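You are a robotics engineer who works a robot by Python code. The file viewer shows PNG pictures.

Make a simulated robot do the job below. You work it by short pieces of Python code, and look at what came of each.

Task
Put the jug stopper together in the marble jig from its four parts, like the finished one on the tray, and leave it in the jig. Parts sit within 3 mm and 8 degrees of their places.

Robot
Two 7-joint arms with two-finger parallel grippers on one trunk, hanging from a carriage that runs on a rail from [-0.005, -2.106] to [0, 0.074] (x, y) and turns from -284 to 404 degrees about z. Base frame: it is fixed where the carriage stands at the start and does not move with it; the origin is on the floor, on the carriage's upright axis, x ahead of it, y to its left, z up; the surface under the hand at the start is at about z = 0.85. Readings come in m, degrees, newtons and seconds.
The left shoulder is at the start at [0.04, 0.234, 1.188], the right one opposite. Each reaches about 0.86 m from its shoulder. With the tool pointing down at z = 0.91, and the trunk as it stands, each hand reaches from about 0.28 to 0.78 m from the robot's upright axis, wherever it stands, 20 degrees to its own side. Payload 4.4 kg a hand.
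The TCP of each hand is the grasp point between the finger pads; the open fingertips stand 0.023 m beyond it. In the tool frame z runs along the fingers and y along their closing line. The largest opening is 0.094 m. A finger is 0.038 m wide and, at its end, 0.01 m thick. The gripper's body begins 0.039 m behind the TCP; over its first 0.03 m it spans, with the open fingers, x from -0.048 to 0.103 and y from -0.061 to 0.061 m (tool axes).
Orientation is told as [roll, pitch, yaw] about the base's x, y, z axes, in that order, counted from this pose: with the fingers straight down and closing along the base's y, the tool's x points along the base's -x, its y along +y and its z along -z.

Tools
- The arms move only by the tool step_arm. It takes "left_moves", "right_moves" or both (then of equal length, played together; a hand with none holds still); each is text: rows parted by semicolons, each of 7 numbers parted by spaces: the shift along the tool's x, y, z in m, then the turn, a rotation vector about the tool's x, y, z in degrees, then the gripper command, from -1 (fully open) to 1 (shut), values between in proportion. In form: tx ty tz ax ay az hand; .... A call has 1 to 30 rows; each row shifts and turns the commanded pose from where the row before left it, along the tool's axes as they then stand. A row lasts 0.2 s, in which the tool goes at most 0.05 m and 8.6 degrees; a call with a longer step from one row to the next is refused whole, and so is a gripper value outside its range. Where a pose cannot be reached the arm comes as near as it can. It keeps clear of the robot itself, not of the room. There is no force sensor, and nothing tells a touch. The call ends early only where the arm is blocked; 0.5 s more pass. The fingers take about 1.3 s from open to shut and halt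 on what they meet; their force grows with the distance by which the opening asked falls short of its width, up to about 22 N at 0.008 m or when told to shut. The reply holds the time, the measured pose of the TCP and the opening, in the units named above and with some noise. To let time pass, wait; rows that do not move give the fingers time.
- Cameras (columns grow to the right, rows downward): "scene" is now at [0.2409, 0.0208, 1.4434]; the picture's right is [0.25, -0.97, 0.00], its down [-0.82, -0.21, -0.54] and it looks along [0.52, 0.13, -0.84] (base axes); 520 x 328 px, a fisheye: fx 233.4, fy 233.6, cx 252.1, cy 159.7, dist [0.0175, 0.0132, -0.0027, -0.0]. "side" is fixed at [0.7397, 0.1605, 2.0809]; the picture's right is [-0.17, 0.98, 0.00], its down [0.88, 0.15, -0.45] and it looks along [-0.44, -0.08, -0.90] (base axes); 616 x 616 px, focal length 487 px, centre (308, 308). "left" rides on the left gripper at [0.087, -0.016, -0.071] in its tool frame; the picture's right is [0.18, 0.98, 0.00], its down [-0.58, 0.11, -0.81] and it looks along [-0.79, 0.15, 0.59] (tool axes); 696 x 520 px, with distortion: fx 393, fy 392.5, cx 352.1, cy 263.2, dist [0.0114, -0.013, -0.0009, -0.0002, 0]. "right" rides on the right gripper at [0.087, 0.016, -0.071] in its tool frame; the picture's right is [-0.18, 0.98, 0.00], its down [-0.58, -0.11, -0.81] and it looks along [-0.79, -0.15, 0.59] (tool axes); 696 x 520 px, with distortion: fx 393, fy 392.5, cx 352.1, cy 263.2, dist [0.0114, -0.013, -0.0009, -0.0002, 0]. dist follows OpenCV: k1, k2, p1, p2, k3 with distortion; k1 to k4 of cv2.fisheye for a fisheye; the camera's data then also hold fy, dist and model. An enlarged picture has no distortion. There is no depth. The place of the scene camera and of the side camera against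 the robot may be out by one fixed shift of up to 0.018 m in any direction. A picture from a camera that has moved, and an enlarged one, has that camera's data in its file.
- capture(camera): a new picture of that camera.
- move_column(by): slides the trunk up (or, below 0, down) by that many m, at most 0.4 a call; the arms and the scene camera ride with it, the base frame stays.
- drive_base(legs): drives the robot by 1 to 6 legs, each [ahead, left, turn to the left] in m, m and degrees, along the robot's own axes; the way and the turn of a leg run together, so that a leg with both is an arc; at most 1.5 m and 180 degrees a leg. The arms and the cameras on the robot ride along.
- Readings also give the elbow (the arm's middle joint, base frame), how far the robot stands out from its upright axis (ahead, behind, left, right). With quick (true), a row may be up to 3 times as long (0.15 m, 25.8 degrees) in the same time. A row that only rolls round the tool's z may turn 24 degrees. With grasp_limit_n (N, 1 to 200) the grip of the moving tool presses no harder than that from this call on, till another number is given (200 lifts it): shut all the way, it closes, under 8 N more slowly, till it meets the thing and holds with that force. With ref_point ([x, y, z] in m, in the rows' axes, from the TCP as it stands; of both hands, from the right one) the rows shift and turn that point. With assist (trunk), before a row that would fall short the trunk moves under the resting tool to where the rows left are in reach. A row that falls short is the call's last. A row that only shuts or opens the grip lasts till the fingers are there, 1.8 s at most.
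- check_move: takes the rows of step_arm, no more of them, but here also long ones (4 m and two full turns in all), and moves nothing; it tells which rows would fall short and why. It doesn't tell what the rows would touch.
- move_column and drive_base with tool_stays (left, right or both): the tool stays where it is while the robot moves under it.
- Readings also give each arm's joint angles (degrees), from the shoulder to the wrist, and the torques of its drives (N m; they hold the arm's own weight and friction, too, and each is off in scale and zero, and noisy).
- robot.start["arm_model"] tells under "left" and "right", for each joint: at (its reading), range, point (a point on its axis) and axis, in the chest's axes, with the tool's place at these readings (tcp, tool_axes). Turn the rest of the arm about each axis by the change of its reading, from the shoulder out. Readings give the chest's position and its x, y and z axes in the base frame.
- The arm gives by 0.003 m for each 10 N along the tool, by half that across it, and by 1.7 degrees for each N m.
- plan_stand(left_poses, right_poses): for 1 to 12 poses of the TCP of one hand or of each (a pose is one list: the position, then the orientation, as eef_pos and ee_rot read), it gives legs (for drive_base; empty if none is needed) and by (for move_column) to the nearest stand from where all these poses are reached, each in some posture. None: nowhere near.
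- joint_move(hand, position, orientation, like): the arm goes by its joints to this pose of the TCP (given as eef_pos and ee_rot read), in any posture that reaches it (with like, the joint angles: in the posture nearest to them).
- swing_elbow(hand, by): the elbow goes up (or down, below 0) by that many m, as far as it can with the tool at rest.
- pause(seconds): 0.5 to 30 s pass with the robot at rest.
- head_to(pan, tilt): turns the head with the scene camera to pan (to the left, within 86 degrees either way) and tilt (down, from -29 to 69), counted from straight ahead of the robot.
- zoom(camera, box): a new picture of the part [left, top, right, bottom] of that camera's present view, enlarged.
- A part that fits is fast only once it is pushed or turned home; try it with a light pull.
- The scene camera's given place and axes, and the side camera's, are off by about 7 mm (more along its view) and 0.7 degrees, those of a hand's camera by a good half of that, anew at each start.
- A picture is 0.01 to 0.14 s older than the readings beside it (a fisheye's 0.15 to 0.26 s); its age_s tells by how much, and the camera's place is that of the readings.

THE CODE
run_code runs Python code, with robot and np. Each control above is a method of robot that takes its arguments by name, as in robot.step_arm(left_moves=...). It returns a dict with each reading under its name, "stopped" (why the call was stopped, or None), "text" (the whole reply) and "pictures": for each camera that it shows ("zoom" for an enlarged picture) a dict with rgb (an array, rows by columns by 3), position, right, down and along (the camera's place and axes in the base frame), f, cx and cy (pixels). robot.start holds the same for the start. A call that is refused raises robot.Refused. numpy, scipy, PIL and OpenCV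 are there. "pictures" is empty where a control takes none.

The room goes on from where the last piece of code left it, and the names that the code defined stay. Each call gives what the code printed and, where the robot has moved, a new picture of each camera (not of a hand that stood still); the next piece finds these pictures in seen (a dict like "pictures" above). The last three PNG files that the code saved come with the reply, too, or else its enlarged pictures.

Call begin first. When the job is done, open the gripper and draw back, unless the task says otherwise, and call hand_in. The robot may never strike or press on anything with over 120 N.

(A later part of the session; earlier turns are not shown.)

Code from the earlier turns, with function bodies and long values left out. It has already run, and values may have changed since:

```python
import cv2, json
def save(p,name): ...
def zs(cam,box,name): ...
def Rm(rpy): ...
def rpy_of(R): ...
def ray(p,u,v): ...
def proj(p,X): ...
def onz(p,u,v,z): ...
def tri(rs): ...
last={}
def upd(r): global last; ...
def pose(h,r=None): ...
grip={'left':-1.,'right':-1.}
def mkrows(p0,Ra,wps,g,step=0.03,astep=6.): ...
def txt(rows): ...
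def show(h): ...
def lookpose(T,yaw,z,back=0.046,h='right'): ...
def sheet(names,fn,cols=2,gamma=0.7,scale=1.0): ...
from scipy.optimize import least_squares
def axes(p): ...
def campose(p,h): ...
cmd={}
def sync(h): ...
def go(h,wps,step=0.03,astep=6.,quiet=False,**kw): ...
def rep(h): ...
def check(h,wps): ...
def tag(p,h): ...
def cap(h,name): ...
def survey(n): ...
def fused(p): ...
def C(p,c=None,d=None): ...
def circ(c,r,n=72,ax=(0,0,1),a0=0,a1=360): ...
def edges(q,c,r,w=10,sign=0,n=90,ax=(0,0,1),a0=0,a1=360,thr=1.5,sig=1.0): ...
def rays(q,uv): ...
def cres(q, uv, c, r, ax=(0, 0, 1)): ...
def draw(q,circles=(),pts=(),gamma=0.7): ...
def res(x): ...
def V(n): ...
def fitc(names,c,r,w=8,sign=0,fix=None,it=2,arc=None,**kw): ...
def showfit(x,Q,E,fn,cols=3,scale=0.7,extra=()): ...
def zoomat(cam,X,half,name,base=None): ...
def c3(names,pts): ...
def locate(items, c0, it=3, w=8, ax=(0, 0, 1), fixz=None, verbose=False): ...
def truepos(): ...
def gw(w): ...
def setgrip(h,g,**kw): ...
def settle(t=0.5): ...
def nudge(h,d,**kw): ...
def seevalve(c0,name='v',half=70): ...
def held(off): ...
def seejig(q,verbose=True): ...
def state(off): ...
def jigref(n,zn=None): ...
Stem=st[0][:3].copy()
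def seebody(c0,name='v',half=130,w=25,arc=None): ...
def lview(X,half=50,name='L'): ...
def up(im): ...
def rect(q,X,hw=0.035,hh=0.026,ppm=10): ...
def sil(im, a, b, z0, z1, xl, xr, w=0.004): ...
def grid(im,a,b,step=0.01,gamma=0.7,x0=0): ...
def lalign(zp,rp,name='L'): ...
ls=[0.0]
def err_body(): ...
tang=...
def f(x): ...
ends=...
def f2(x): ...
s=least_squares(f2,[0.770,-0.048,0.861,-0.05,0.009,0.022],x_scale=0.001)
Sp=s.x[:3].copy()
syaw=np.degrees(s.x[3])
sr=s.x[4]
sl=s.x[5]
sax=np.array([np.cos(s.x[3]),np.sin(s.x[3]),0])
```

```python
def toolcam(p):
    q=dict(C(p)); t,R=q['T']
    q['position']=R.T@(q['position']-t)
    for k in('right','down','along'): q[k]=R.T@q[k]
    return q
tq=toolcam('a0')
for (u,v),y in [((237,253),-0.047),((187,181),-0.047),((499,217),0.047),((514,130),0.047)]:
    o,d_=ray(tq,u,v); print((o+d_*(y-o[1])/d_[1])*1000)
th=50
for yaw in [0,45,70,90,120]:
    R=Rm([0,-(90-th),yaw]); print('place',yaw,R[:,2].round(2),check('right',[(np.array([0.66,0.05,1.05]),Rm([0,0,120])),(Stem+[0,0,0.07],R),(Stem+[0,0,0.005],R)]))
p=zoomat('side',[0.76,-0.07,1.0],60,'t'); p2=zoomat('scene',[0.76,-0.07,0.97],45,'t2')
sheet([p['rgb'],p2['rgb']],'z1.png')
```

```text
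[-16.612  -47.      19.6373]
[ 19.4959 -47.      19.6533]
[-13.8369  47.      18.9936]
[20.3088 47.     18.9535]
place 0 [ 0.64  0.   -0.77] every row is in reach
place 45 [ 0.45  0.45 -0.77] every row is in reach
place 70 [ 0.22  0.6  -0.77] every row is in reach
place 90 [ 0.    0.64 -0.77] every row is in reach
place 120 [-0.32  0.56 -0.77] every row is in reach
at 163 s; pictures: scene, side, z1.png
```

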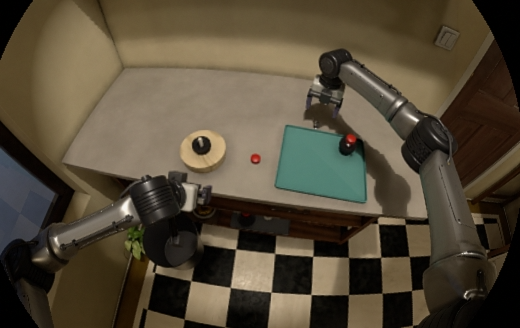

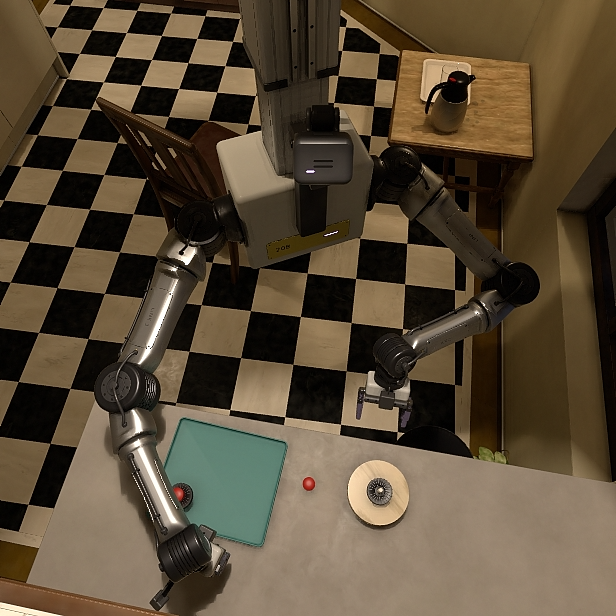

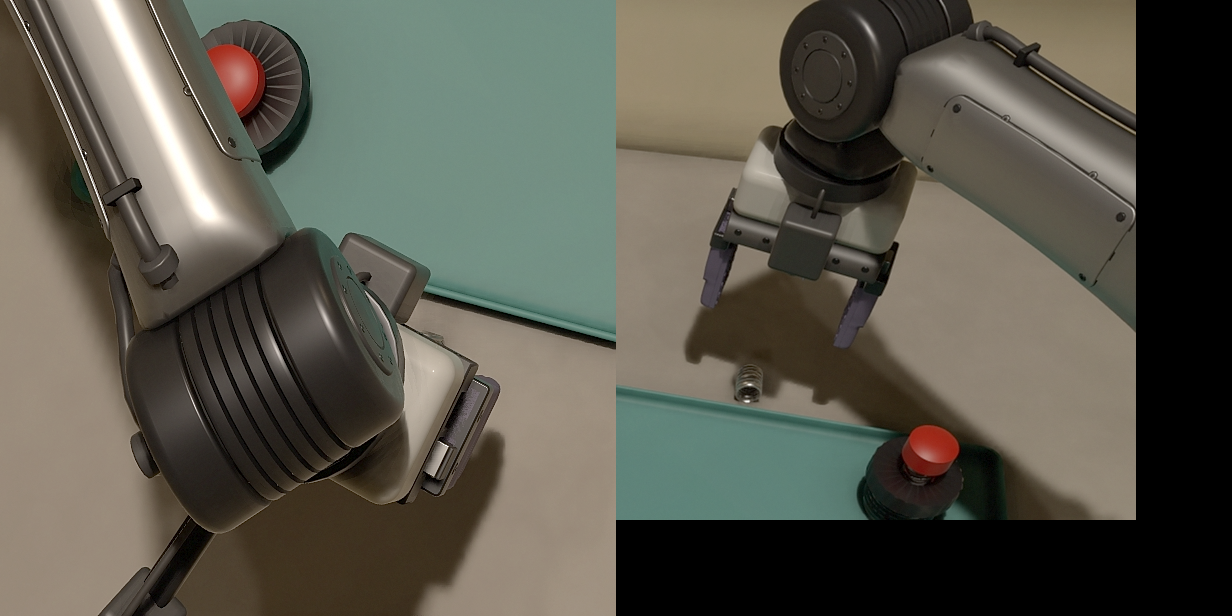

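```python
def pickpose(Sp,syaw,th=50,fw=0.003,clear=0.0015):
    R=Rm([0,th,180+syaw]); s=np.array([np.cos(np.radians(syaw)),np.sin(np.radians(syaw)),0])
    A=Sp-s*fw+[0,0,-0.0093+clear]
    return A+0.019*R[:,0]-0.023*R[:,2],R
tp,Rp=pickpose(np.array([0.770,-0.0528,0.8605]),-1.5); print(tp)
grip['right']=gw(0.042)
W=[(np.array([0.77,-0.05,0.98]),Rm([0,0,175])),(tp+[0,0,0.09],Rp),(tp+[0,0,0.045],Rp)]
print(check('right',W)); go('right',W,step=0.02); settle(); show('right')
b_=cap('right','s3'); zoomat('right',Sp,60,'s3s',b_)
p=zoomat('side',[0.70,-0.09,0.93],65,'t'); p2=zoomat('scene',[0.70,-0.09,0.92],45,'t2')
sheet([draw(V('s3s'),[(Sp+sax*sl/2,sr,sax),(Sp-sax*sl/2,sr,sax)])],'z1.png',cols=1,gamma=1)
sheet([p['rgb'],p2['rgb']],'z2.png')
```

```text
[ 0.7616 -0.0526  0.882 ]
every row is in reach
right cmd [ 0.7616 -0.0526  0.927 ] [  0.   50.  178.5] w 0.0419 q [67.2, 55.6, -83.0, 92.5, 25.2, -66.7, -94.9] chest 1.1869
   read-cmd [ 0.2 -0.4 -1.5] [-0.07 -0.2  -0.28]  cam-cmd [ 1.  -2.4 -2.5] [-0.08 -0.26 -0.44]
right [0.7618, -0.053, 0.9256] [0.1, 50.2, 178.3] w 0.0419 q [67.3, 55.6, -83.0, 92.5, 25.3, -66.7, -94.9] elb [0.4863, -0.3295, 1.0987] chest 1.1868 stopped None
at 167 s; pictures: scene, right, side, z1.png, z2.png
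```

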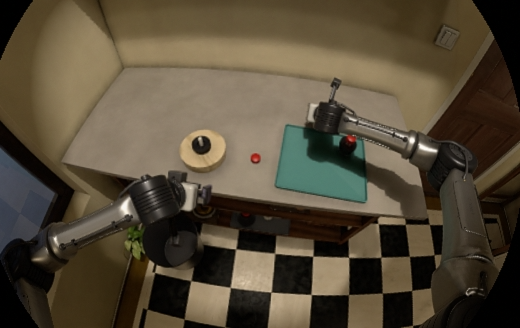

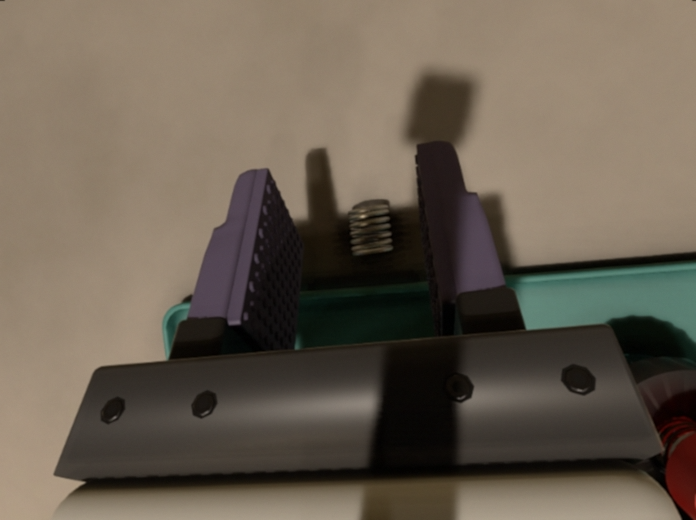

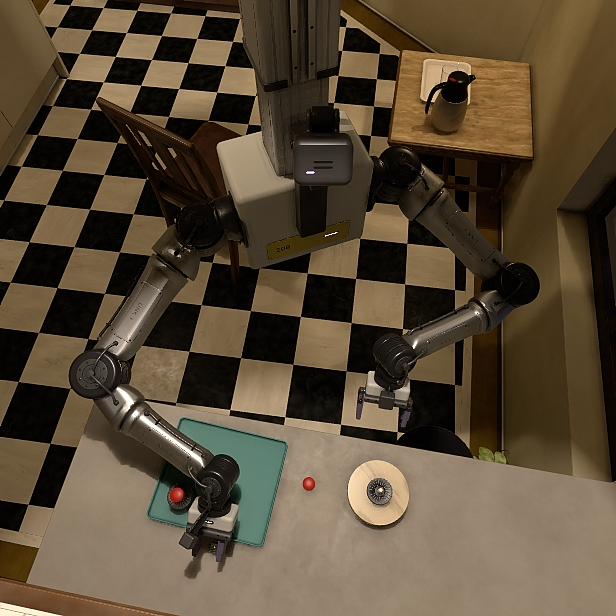

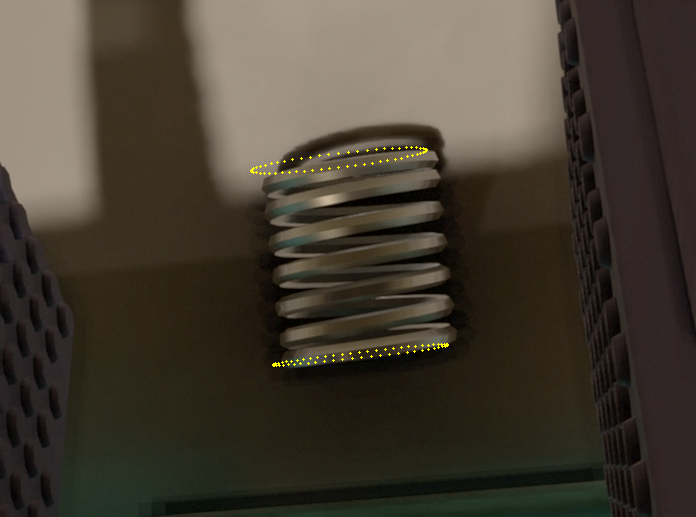

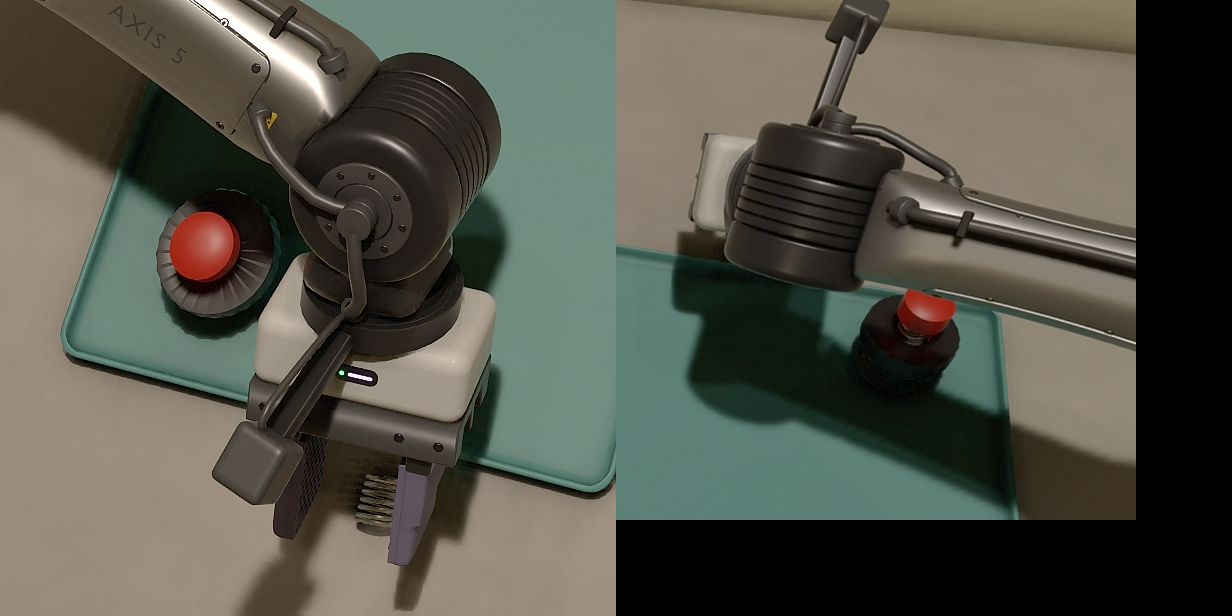

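```python
def rect2(q,X,e1,e2,hw=0.03,hh=0.022,ppm=12):
    a=(np.arange(int(2*hw*1000*ppm))/ppm/1000-hw); b=hh-np.arange(int(2*hh*1000*ppm))/ppm/1000
    A,B=np.meshgrid(a,b); P=np.array(X)+A[...,None]*e1+B[...,None]*e2
    uv=proj(q,P.reshape(-1,3)).reshape(*A.shape,2).astype(np.float32)
    return cv2.remap(q['rgb'],uv[...,0],uv[...,1],cv2.INTER_CUBIC),a,b
def box(im,a,b,hw,hh,gamma=0.6):
    im=grid(im,a,b,step=0.005,gamma=gamma)
    for x in(-hw,hw): im[::4,int(np.abs(a-x).argmin())]=(255,255,0)
    for z in(-hh,hh): im[int(np.abs(b-z).argmin()),::4]=(255,255,0)
    return im
def springtop(name):
    q=C(zoomat('right',Sp,75,name)); t,R=q['T']
    s=np.cross(R[:,1],[0,0,1.]); s/=np.linalg.norm(s); s*=np.sign(s[0]); y=np.cross(s,[0,0,1.])
    A=t-0.019*R[:,0]+0.023*R[:,2]; X=A+s*0.003; X[2]=Sp[2]
    print('corner A',A,'aim',X,'s',s,'right',y)
    im,a,b=rect2(q,X,y,s); return box(im,a,b,0.0093,0.0105)
g0=springtop('s3s')
nudge('right',[0,0,-0.027],step=0.009)
g1=springtop('s4s'); sheet([g0,g1],'z1.png',gamma=1)
```

```text
corner A [ 0.7677 -0.0542  0.8958] aim [ 0.7707 -0.0543  0.8597] s [ 0.9995 -0.0322 -0.    ] right [-0.0322 -0.9995  0.    ]
corner A [ 0.7679 -0.0516  0.8694] aim [ 0.7709 -0.0517  0.8597] s [ 0.9995 -0.0316 -0.    ] right [-0.0316 -0.9995  0.    ]
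at 168 s; pictures: scene, right, side, z1.png
```

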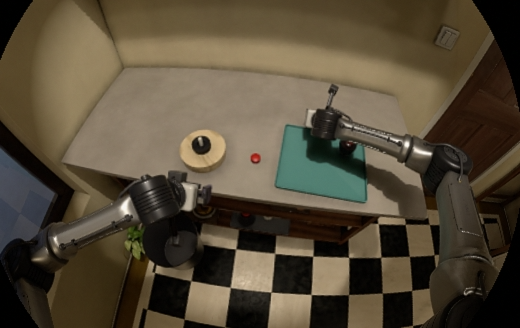

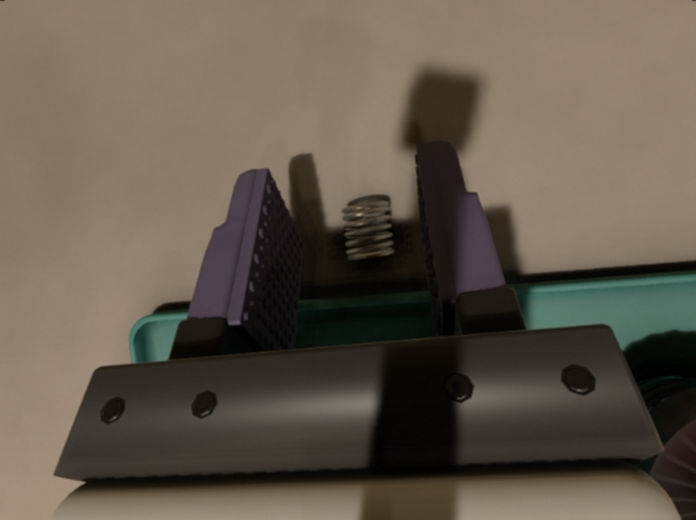

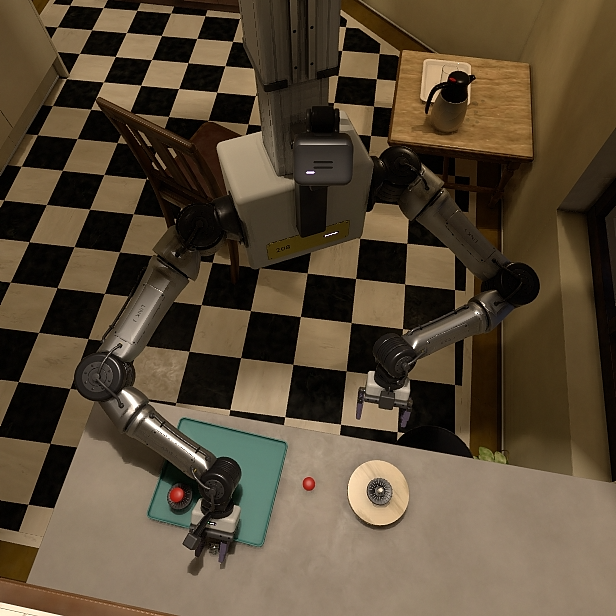

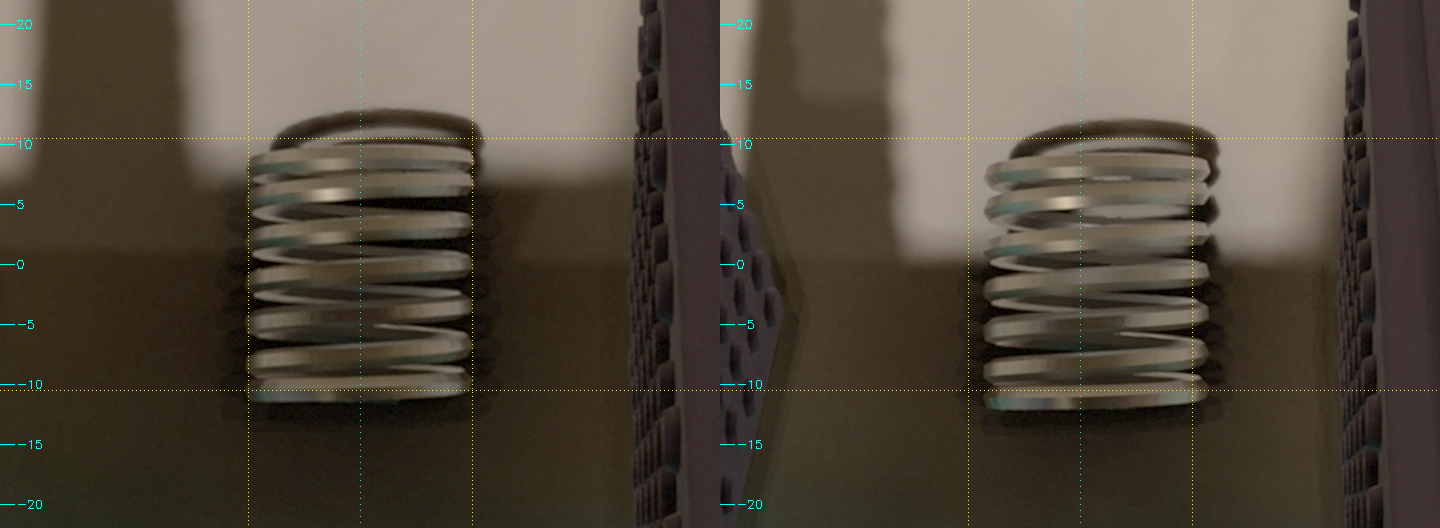

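```python
nudge('right',[-0.001,-0.0013,-0.011],step=0.004); g0=springtop('s5s'); print(last['right_joint torques'])
nudge('right',[0,0,-0.005],step=0.003); g1=springtop('s6s'); print(last['right_joint torques']); rep('right')
L=lview(Sp+[-0.02,0,0.02],44)
sheet([g0,g1,up(L['rgb'])],'z1.png',gamma=1)
```

```text
corner A [ 0.7675 -0.0538  0.858 ] aim [ 0.7704 -0.0539  0.8597] s [ 0.9995 -0.0317 -0.    ] right [-0.0317 -0.9995  0.    ]
[13.71, 7.49, 6.38, 4.99, -0.56, 0.23, -0.26]
corner A [ 0.7666 -0.0537  0.8531] aim [ 0.7696 -0.0538  0.8597] s [ 0.9995 -0.0313 -0.    ] right [-0.0313 -0.9995  0.    ]
[13.39, 7.21, 6.86, 5.0, -0.55, 0.25, -0.24]
right cmd [ 0.7606 -0.0539  0.884 ] [  0.   50.  178.5] w 0.0419 q [63.6, 53.8, -83.8, 89.2, 21.7, -63.5, -91.9] chest 1.1868
   read-cmd [ 0.6  0.5 -1.6] [-0.07 -0.2  -0.28]  cam-cmd [ 0.3  0.2 -1.6] [ 0.01 -0.18 -0.31]
at 171 s; pictures: scene, right, side, z1.png
```

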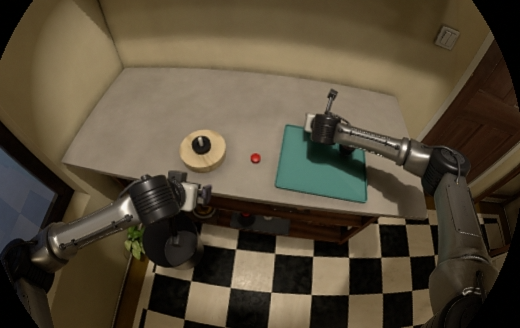

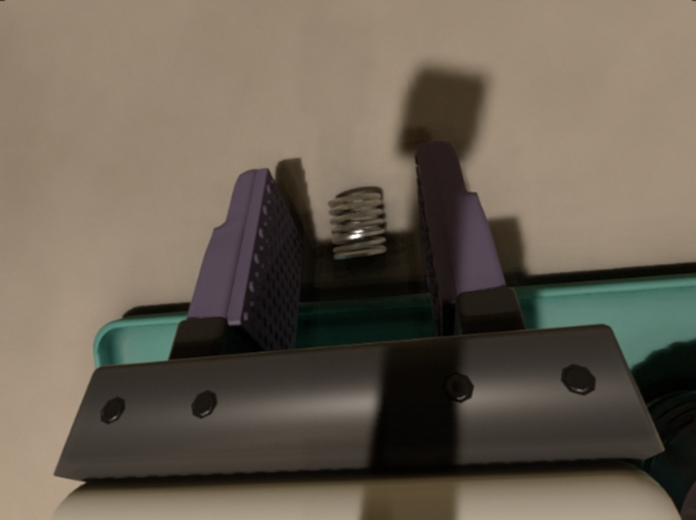

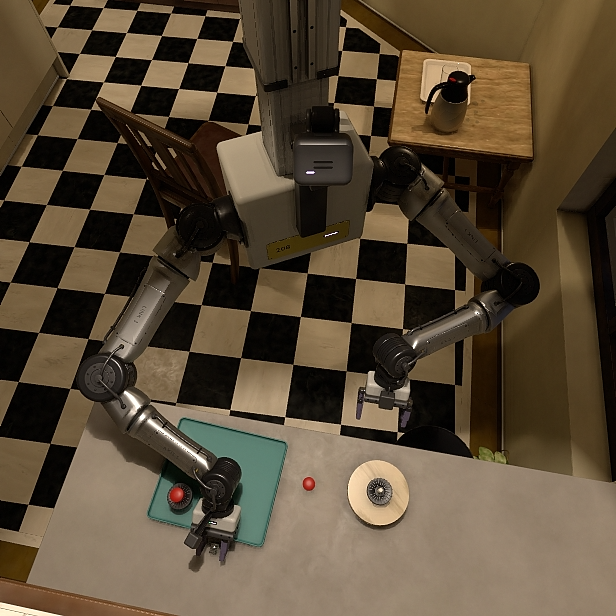

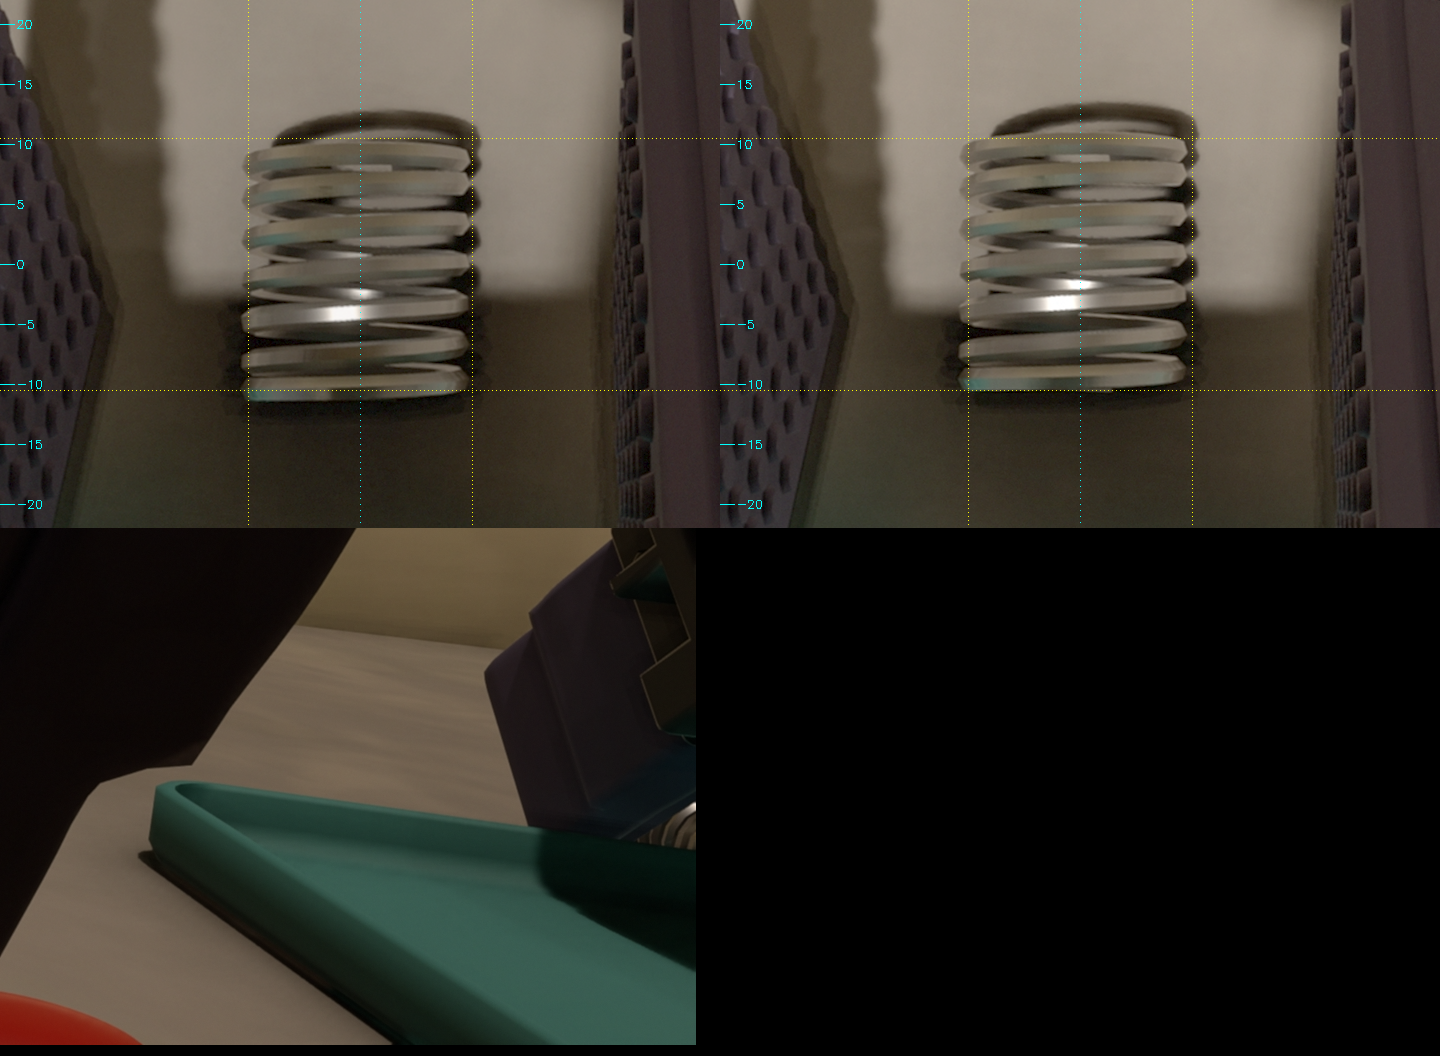

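```python
setgrip('right',gw(0.026))
setgrip('right',1.0,grasp_limit_n=12); settle()
g0=springtop('s7s')
q=C('s7s'); t,R=q['T']; A=t-0.019*R[:,0]+0.023*R[:,2]
s_=np.cross(R[:,1],[0,0,1.]); s_/=np.linalg.norm(s_); s_*=np.sign(s_[0])
X=A+s_*0.003; X[2]=Sp[2]; offs=R.T@(X-t); axs=R.T@s_; print(offs,axs)
nudge('right',[0,0,0.03],step=0.006)
def springheld(name):
    q=C(zoomat('right',held(offs),75,name)); t,R=q['T']
    im,a,b=rect2(q,t+R@offs,R[:,1],R@axs); return box(im,a,b,0.0093,0.0105)
g1=springheld('s8s'); print(last['right_width'])
sheet([g0,g1],'z1.png',gamma=1)
```

```text
width 0.026 None
width 0.0183 None
corner A [ 0.7666 -0.0537  0.8531] aim [ 0.7696 -0.0538  0.8597] s [ 0.9995 -0.0313 -0.    ] right [-0.0313 -0.9995  0.    ]
[-0.012   0.      0.0211] [0.6403 0.     0.7681]
0.0183
at 176 s; pictures: scene, right, side, z1.png
```

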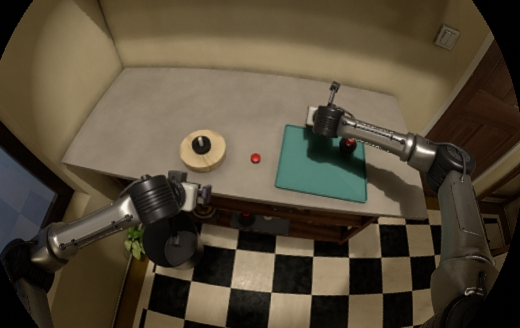

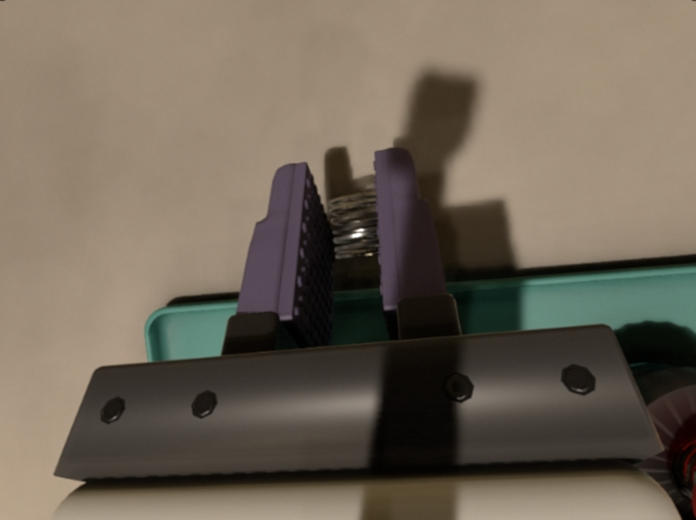

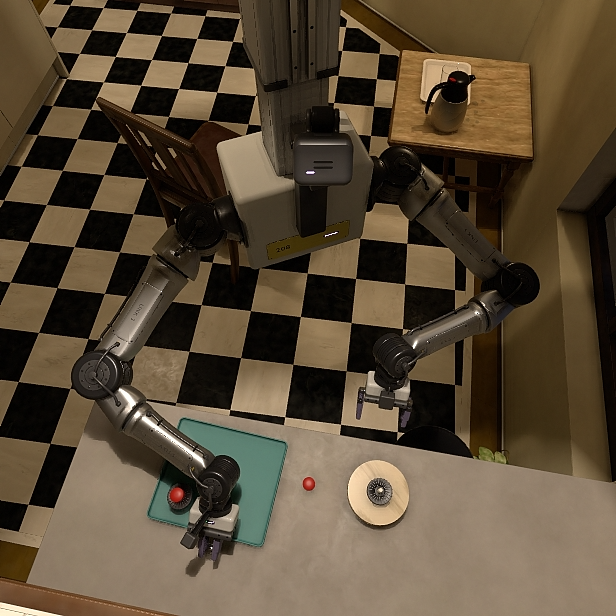

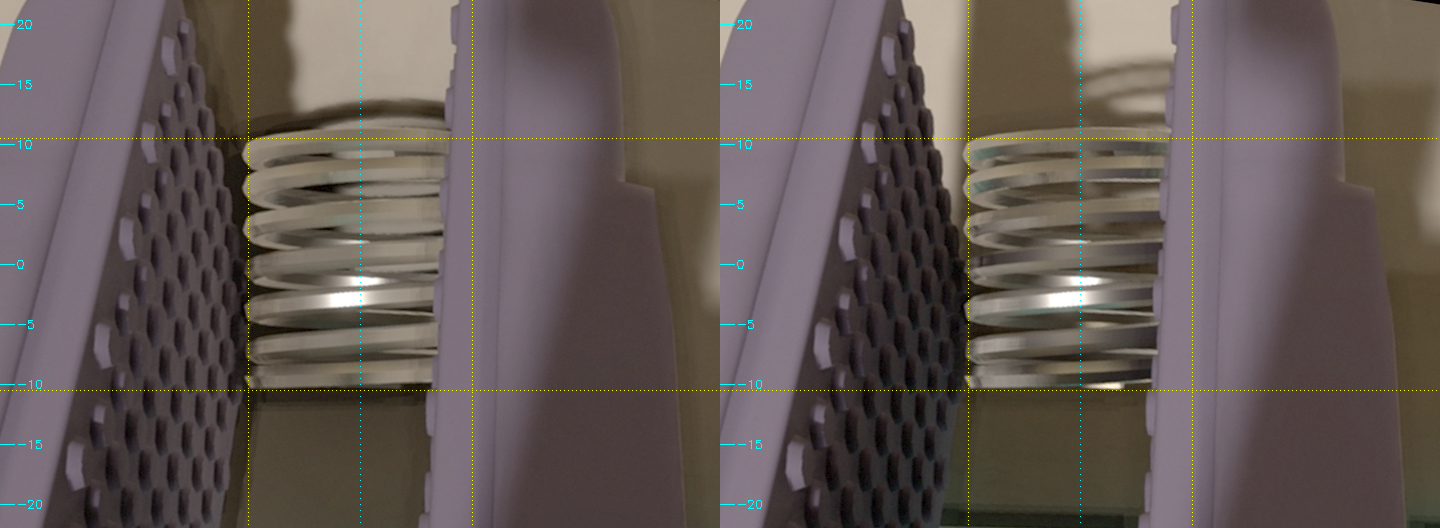

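```python
offs=offs+axs*0.0005+np.array([0,-0.0002,0])
offsb=offs+axs*0.0107
ph=np.degrees(np.arctan2(axs[0],axs[2]))
Rpl=Rm([0,-ph,90]); print(ph,Rpl@axs)
Stem2=Stem.copy()
tp=Stem+[0,0,0.02]-Rpl@offsb; print(tp)
p=cmd['right'][0]
W=[(np.array([p[0],p[1],0.99]),cmd['right'][1]),(np.array([0.68,0.08,1.03]),Rm([0,0,130])),(tp+[0,-0.03,0.05],Rpl),(tp,Rpl)]
print(check('right',W)); go('right',W,step=0.02,astep=5); settle(); show('right')
def springviews(half=56):
    q=C(zoomat('right',Stem+[0,0,0.005],110,'R')); t,R=q['T']
    im,r,a,b=rect(q,Stem+[0,0,0.005],hh=0.03); g1=grid(im,a,b,step=0.005); print('right view: right is',r.round(2),'predicted spring bottom - stem',((t+R@offsb-Stem)*1000).round(1))
    L=lview(Stem+[0,0,0.005],half); im,r,a,b=rect(L,Stem+[0,0,0.005],hh=0.03); g2=grid(im,a,b,step=0.005,x0=ls[0])
    return g1,g2
sheet(list(springviews()),'z1.png',gamma=1)
```

```text
39.81375713763059 [ 0.  0. -1.]
[0.5923 0.2708 0.9731]
every row is in reach
right cmd [0.5923 0.2708 0.9731] [ -0.  -39.8  90. ] w 0.0183 q [58.4, 21.2, -51.8, 80.9, 66.2, -68.9, -16.1] chest 1.1873
   read-cmd [ 2.1  2.9 -1.8] [-0.11  0.08 -0.64]  cam-cmd [ 0.9  1.9 -1.8] [-0.14  0.06 -0.57]
right [0.5943, 0.2735, 0.9715] [0.1, -39.7, 89.3] w 0.0183 q [58.4, 21.2, -51.8, 80.9, 66.2, -68.9, -16.1] elb [0.4792, -0.1269, 1.0169] chest 1.1873 stopped None
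right view: right is [ 0.99 -0.12  0.  ] predicted spring bottom - stem [ 1.5  2.1 18.3]
at 184 s; pictures: scene, right, side, z1.png
```

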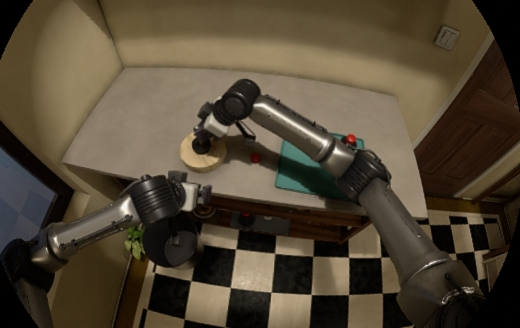

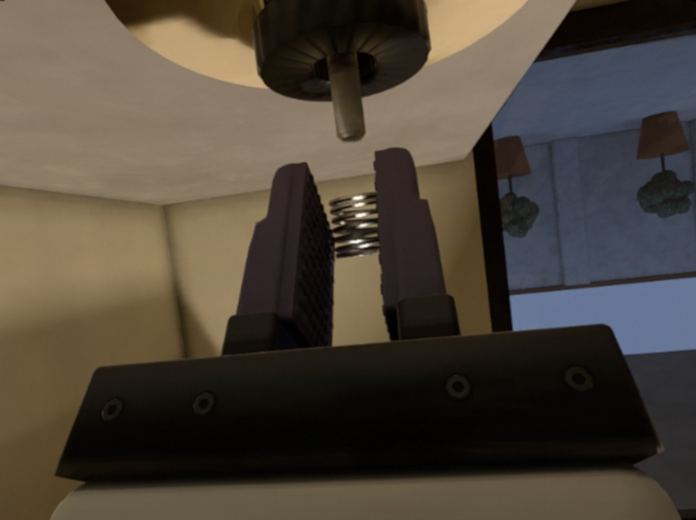

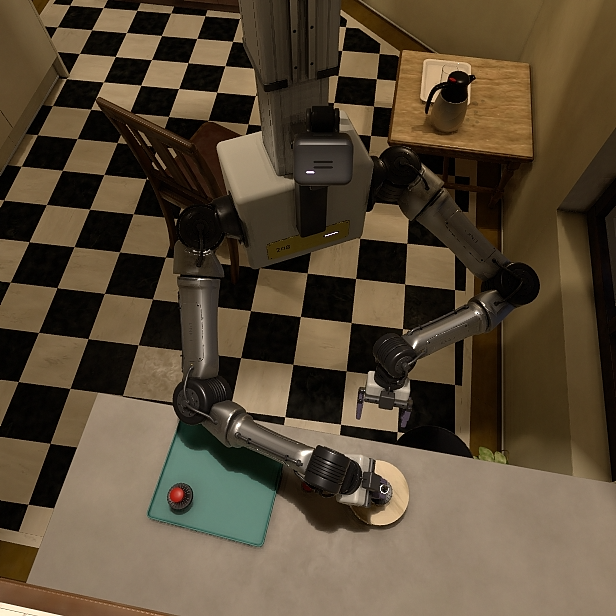

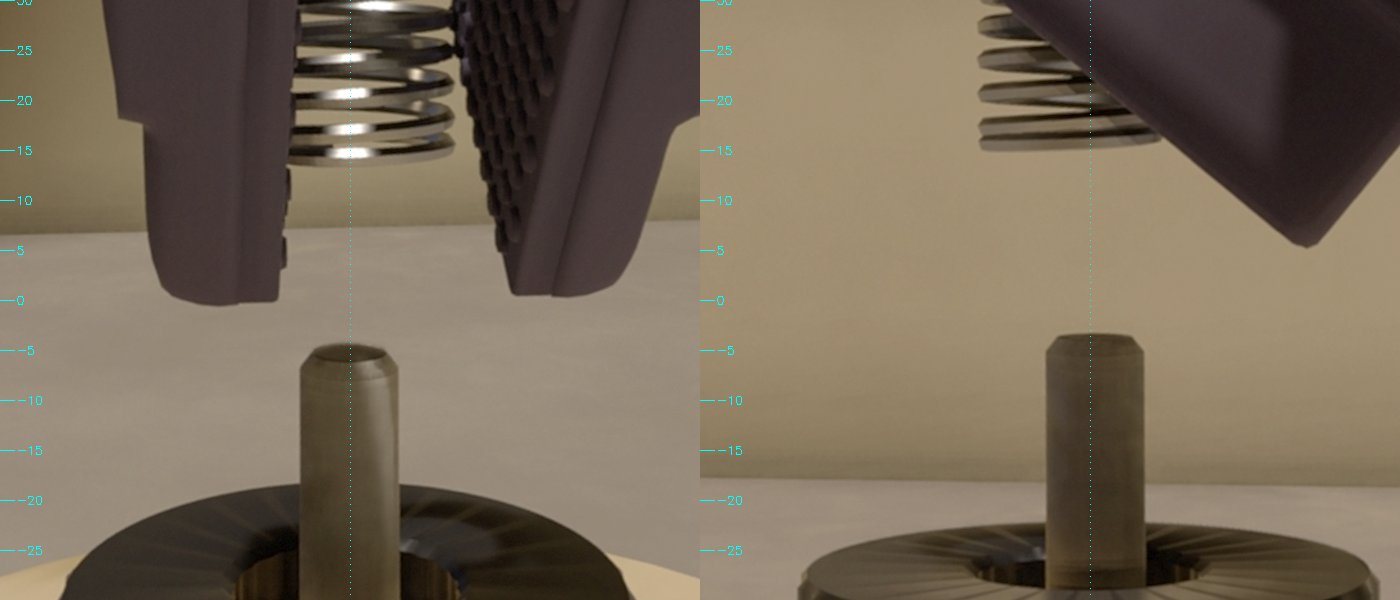

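```python
nudge('right',[-0.0016,-0.0024,-0.016],step=0.005)
sheet(list(springviews()),'z1.png',gamma=1); show('right')
```

```text
right view: right is [ 0.99 -0.13  0.  ] predicted spring bottom - stem [ 0.3 -1.5  2.7]
right [0.5929, 0.2696, 0.9558] [0.1, -39.7, 89.3] w 0.0183 q [57.4, 21.9, -53.0, 81.0, 66.2, -67.0, -16.5] elb [0.4801, -0.1326, 1.0137] chest 1.1885 stopped None
at 186 s; pictures: scene, right, side, z1.png
```

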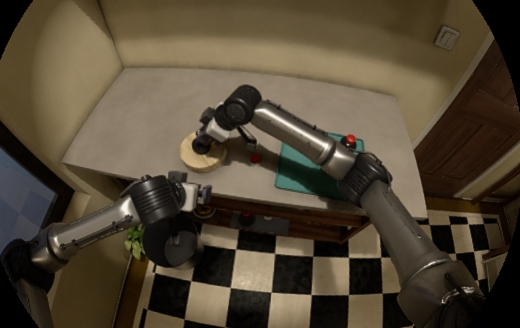

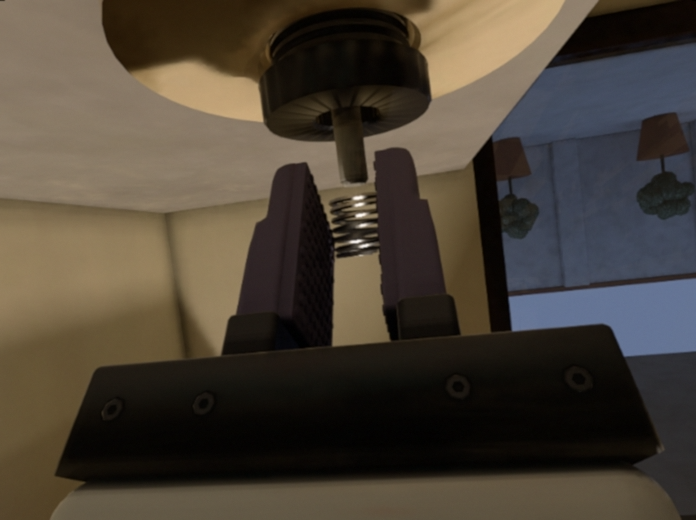

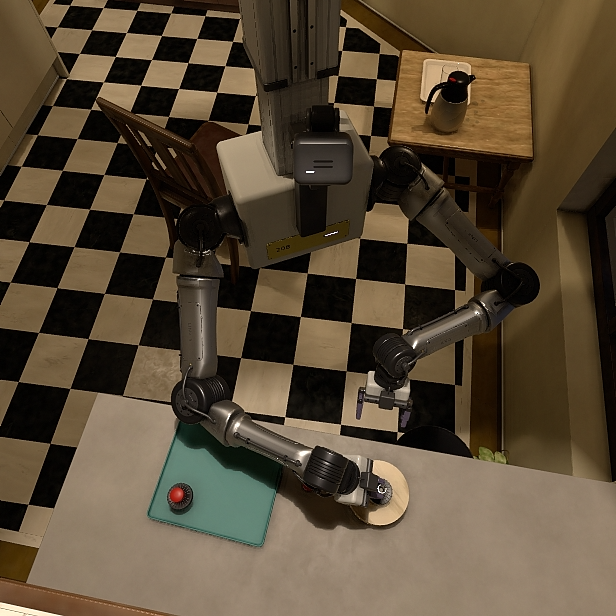

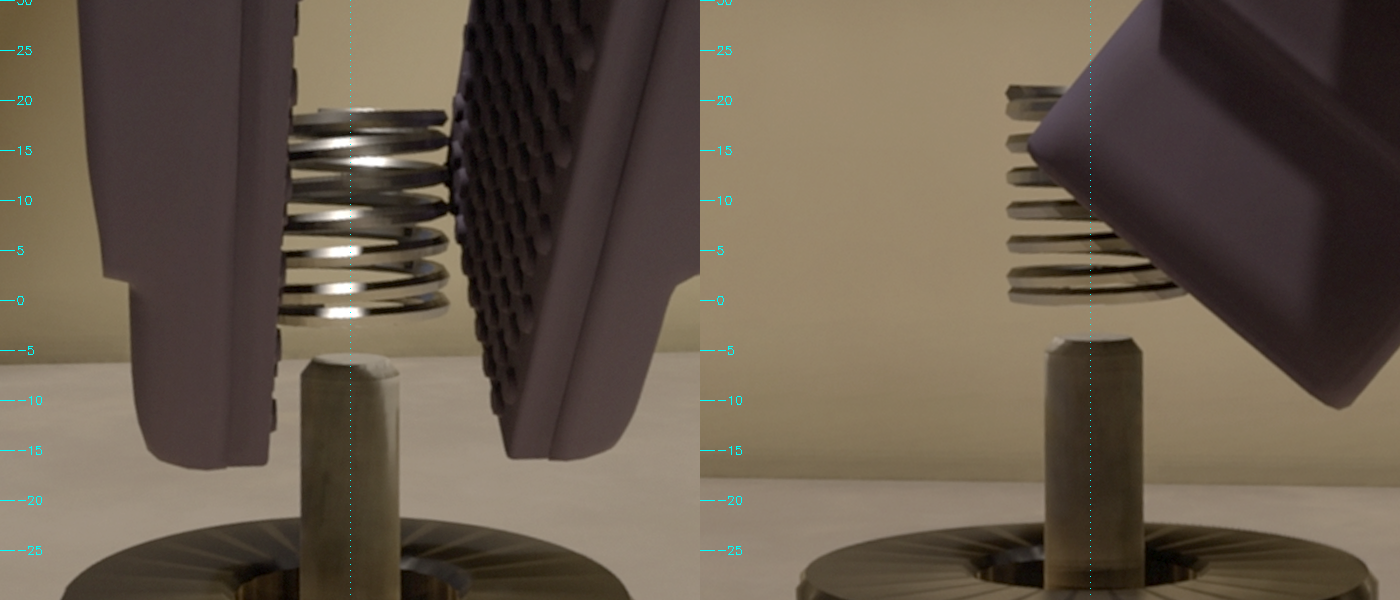

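```python
nudge('right',[-0.0003,0.0009,-0.007],step=0.0025)
g=list(springviews()); print(last['right_joint torques'])
sheet(g,'z1.png',gamma=1)
```

```text
right view: right is [ 0.99 -0.12  0.  ] predicted spring bottom - stem [ 1.7  0.2 -2.9]
[17.26, 2.01, 5.78, 9.37, -0.06, 0.88, -0.2]
at 187 s; pictures: scene, right, side, z1.png
```

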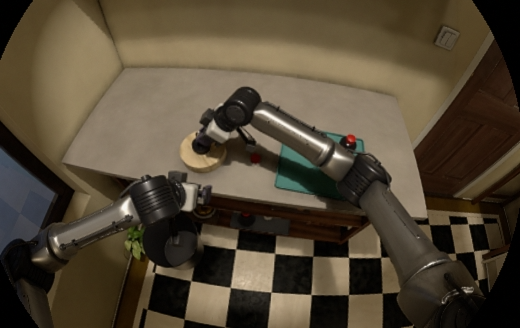

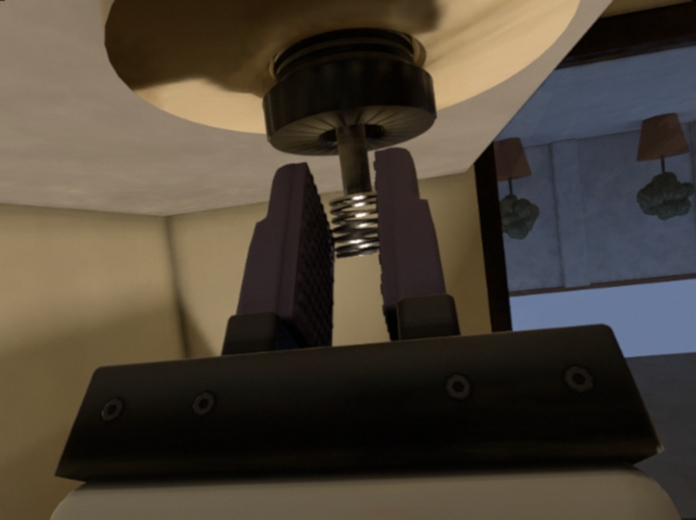

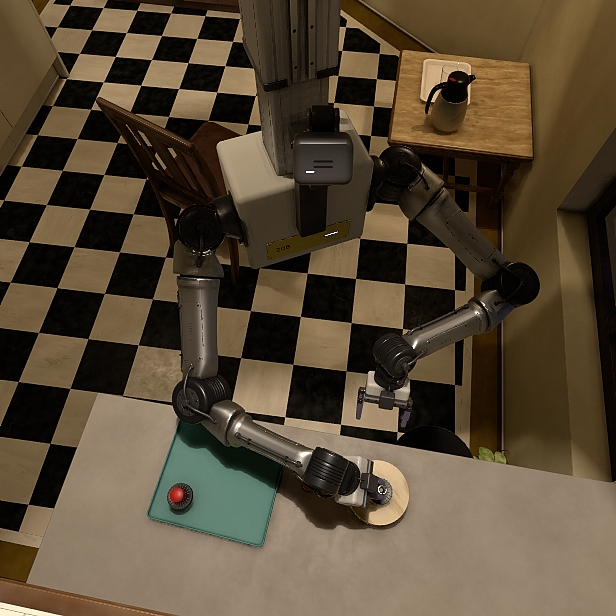

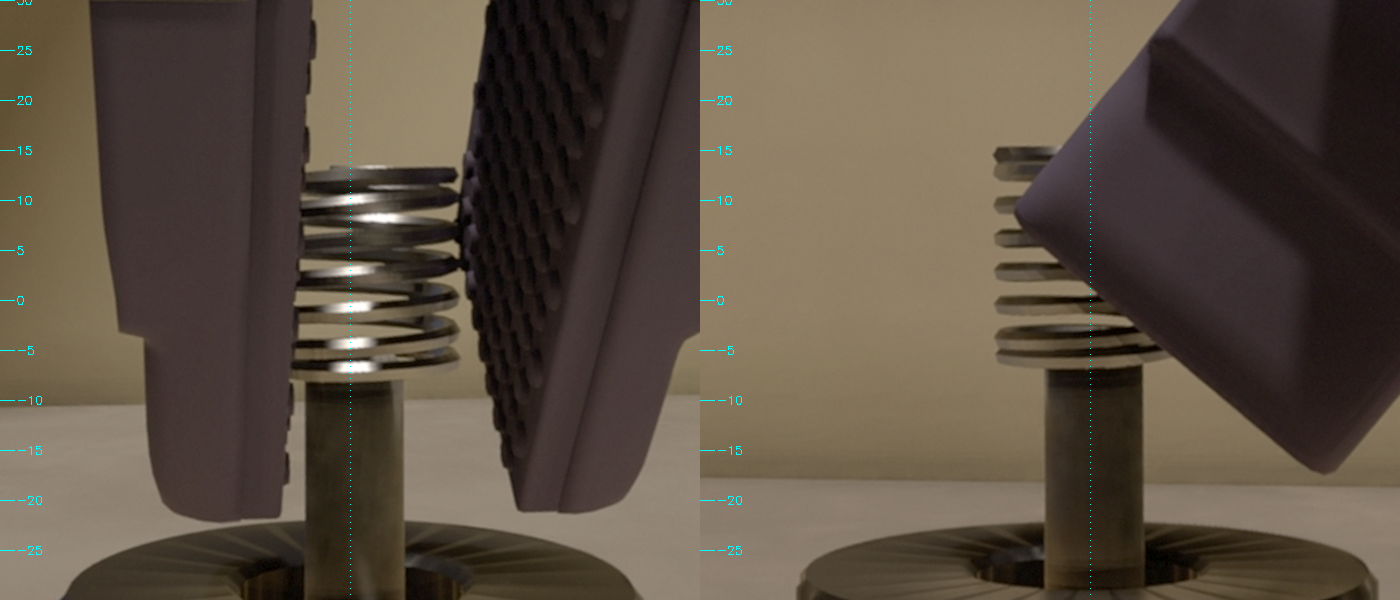

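```python
nudge('right',[-0.0011,0.0001,-0.0075],step=0.0025)
g=list(springviews()); print(last['right_joint torques'])
sheet(g,'z1.png',gamma=1)
```

```text
right view: right is [ 0.99 -0.13  0.  ] predicted spring bottom - stem [ -0.7  -0.1 -11.4]
[16.96, 2.01, 5.53, 9.22, 0.04, 0.88, -0.22]
at 189 s; pictures: scene, right, side, z1.png
```

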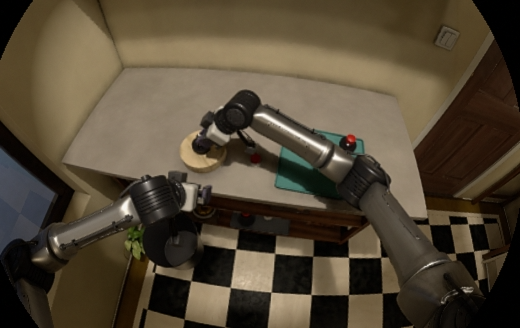

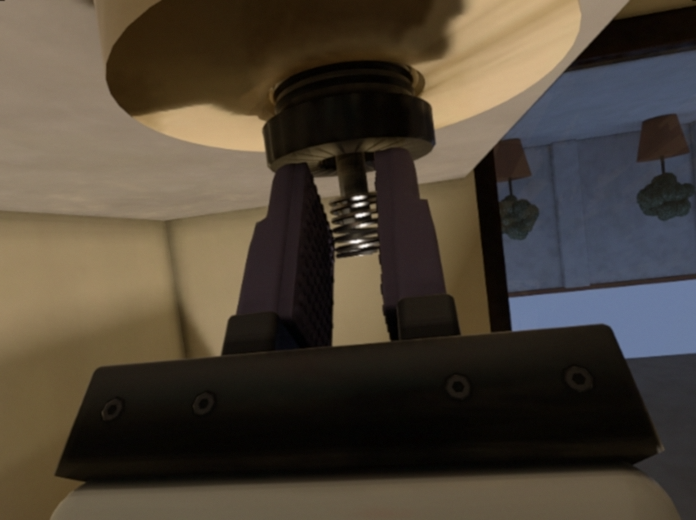

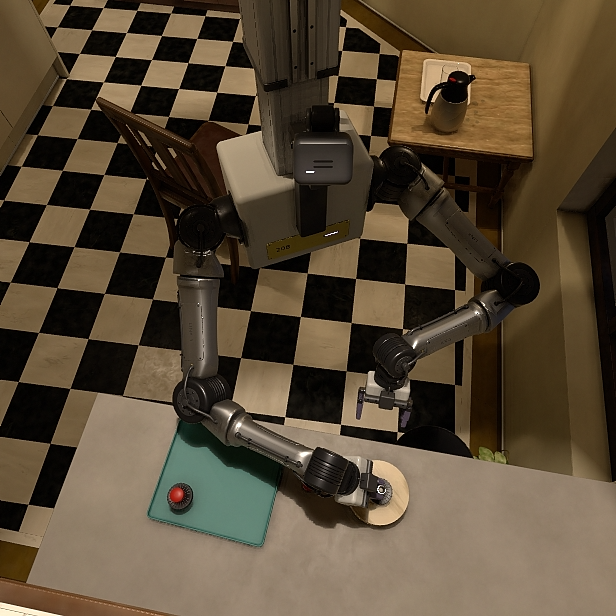

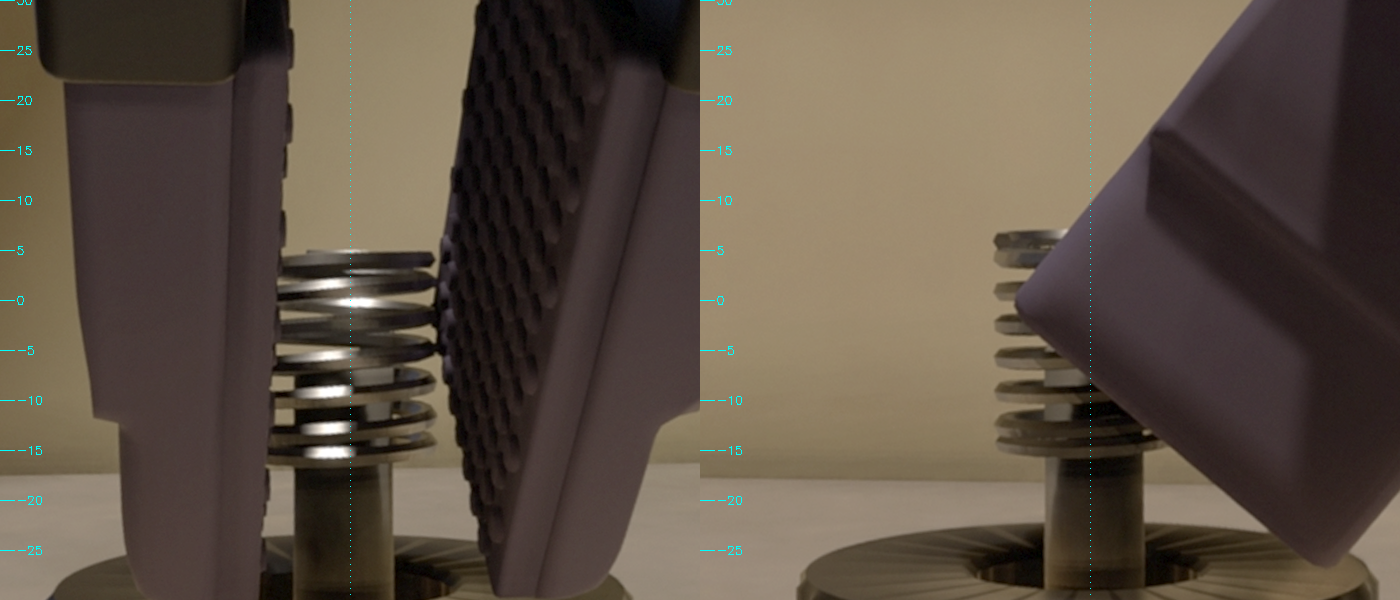

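```python
setgrip('right',gw(0.034)); settle()
def twoviews(dz=-0.012):
    X=Stem+[0,0,dz]
    q=C(zoomat('right',X,110,'R')); im,r,a,b=rect(q,X,hh=0.03); g1=grid(im,a,b,step=0.005)
    L=lview(X,56); im,r,a,b=rect(L,X,hh=0.03); g2=grid(im,a,b,step=0.005,x0=ls[0]); return [g1,g2]
sheet(twoviews(),'z1.png',gamma=1)
```

```text
width 0.0343 None
at 191 s; pictures: scene, right, side, z1.png
```

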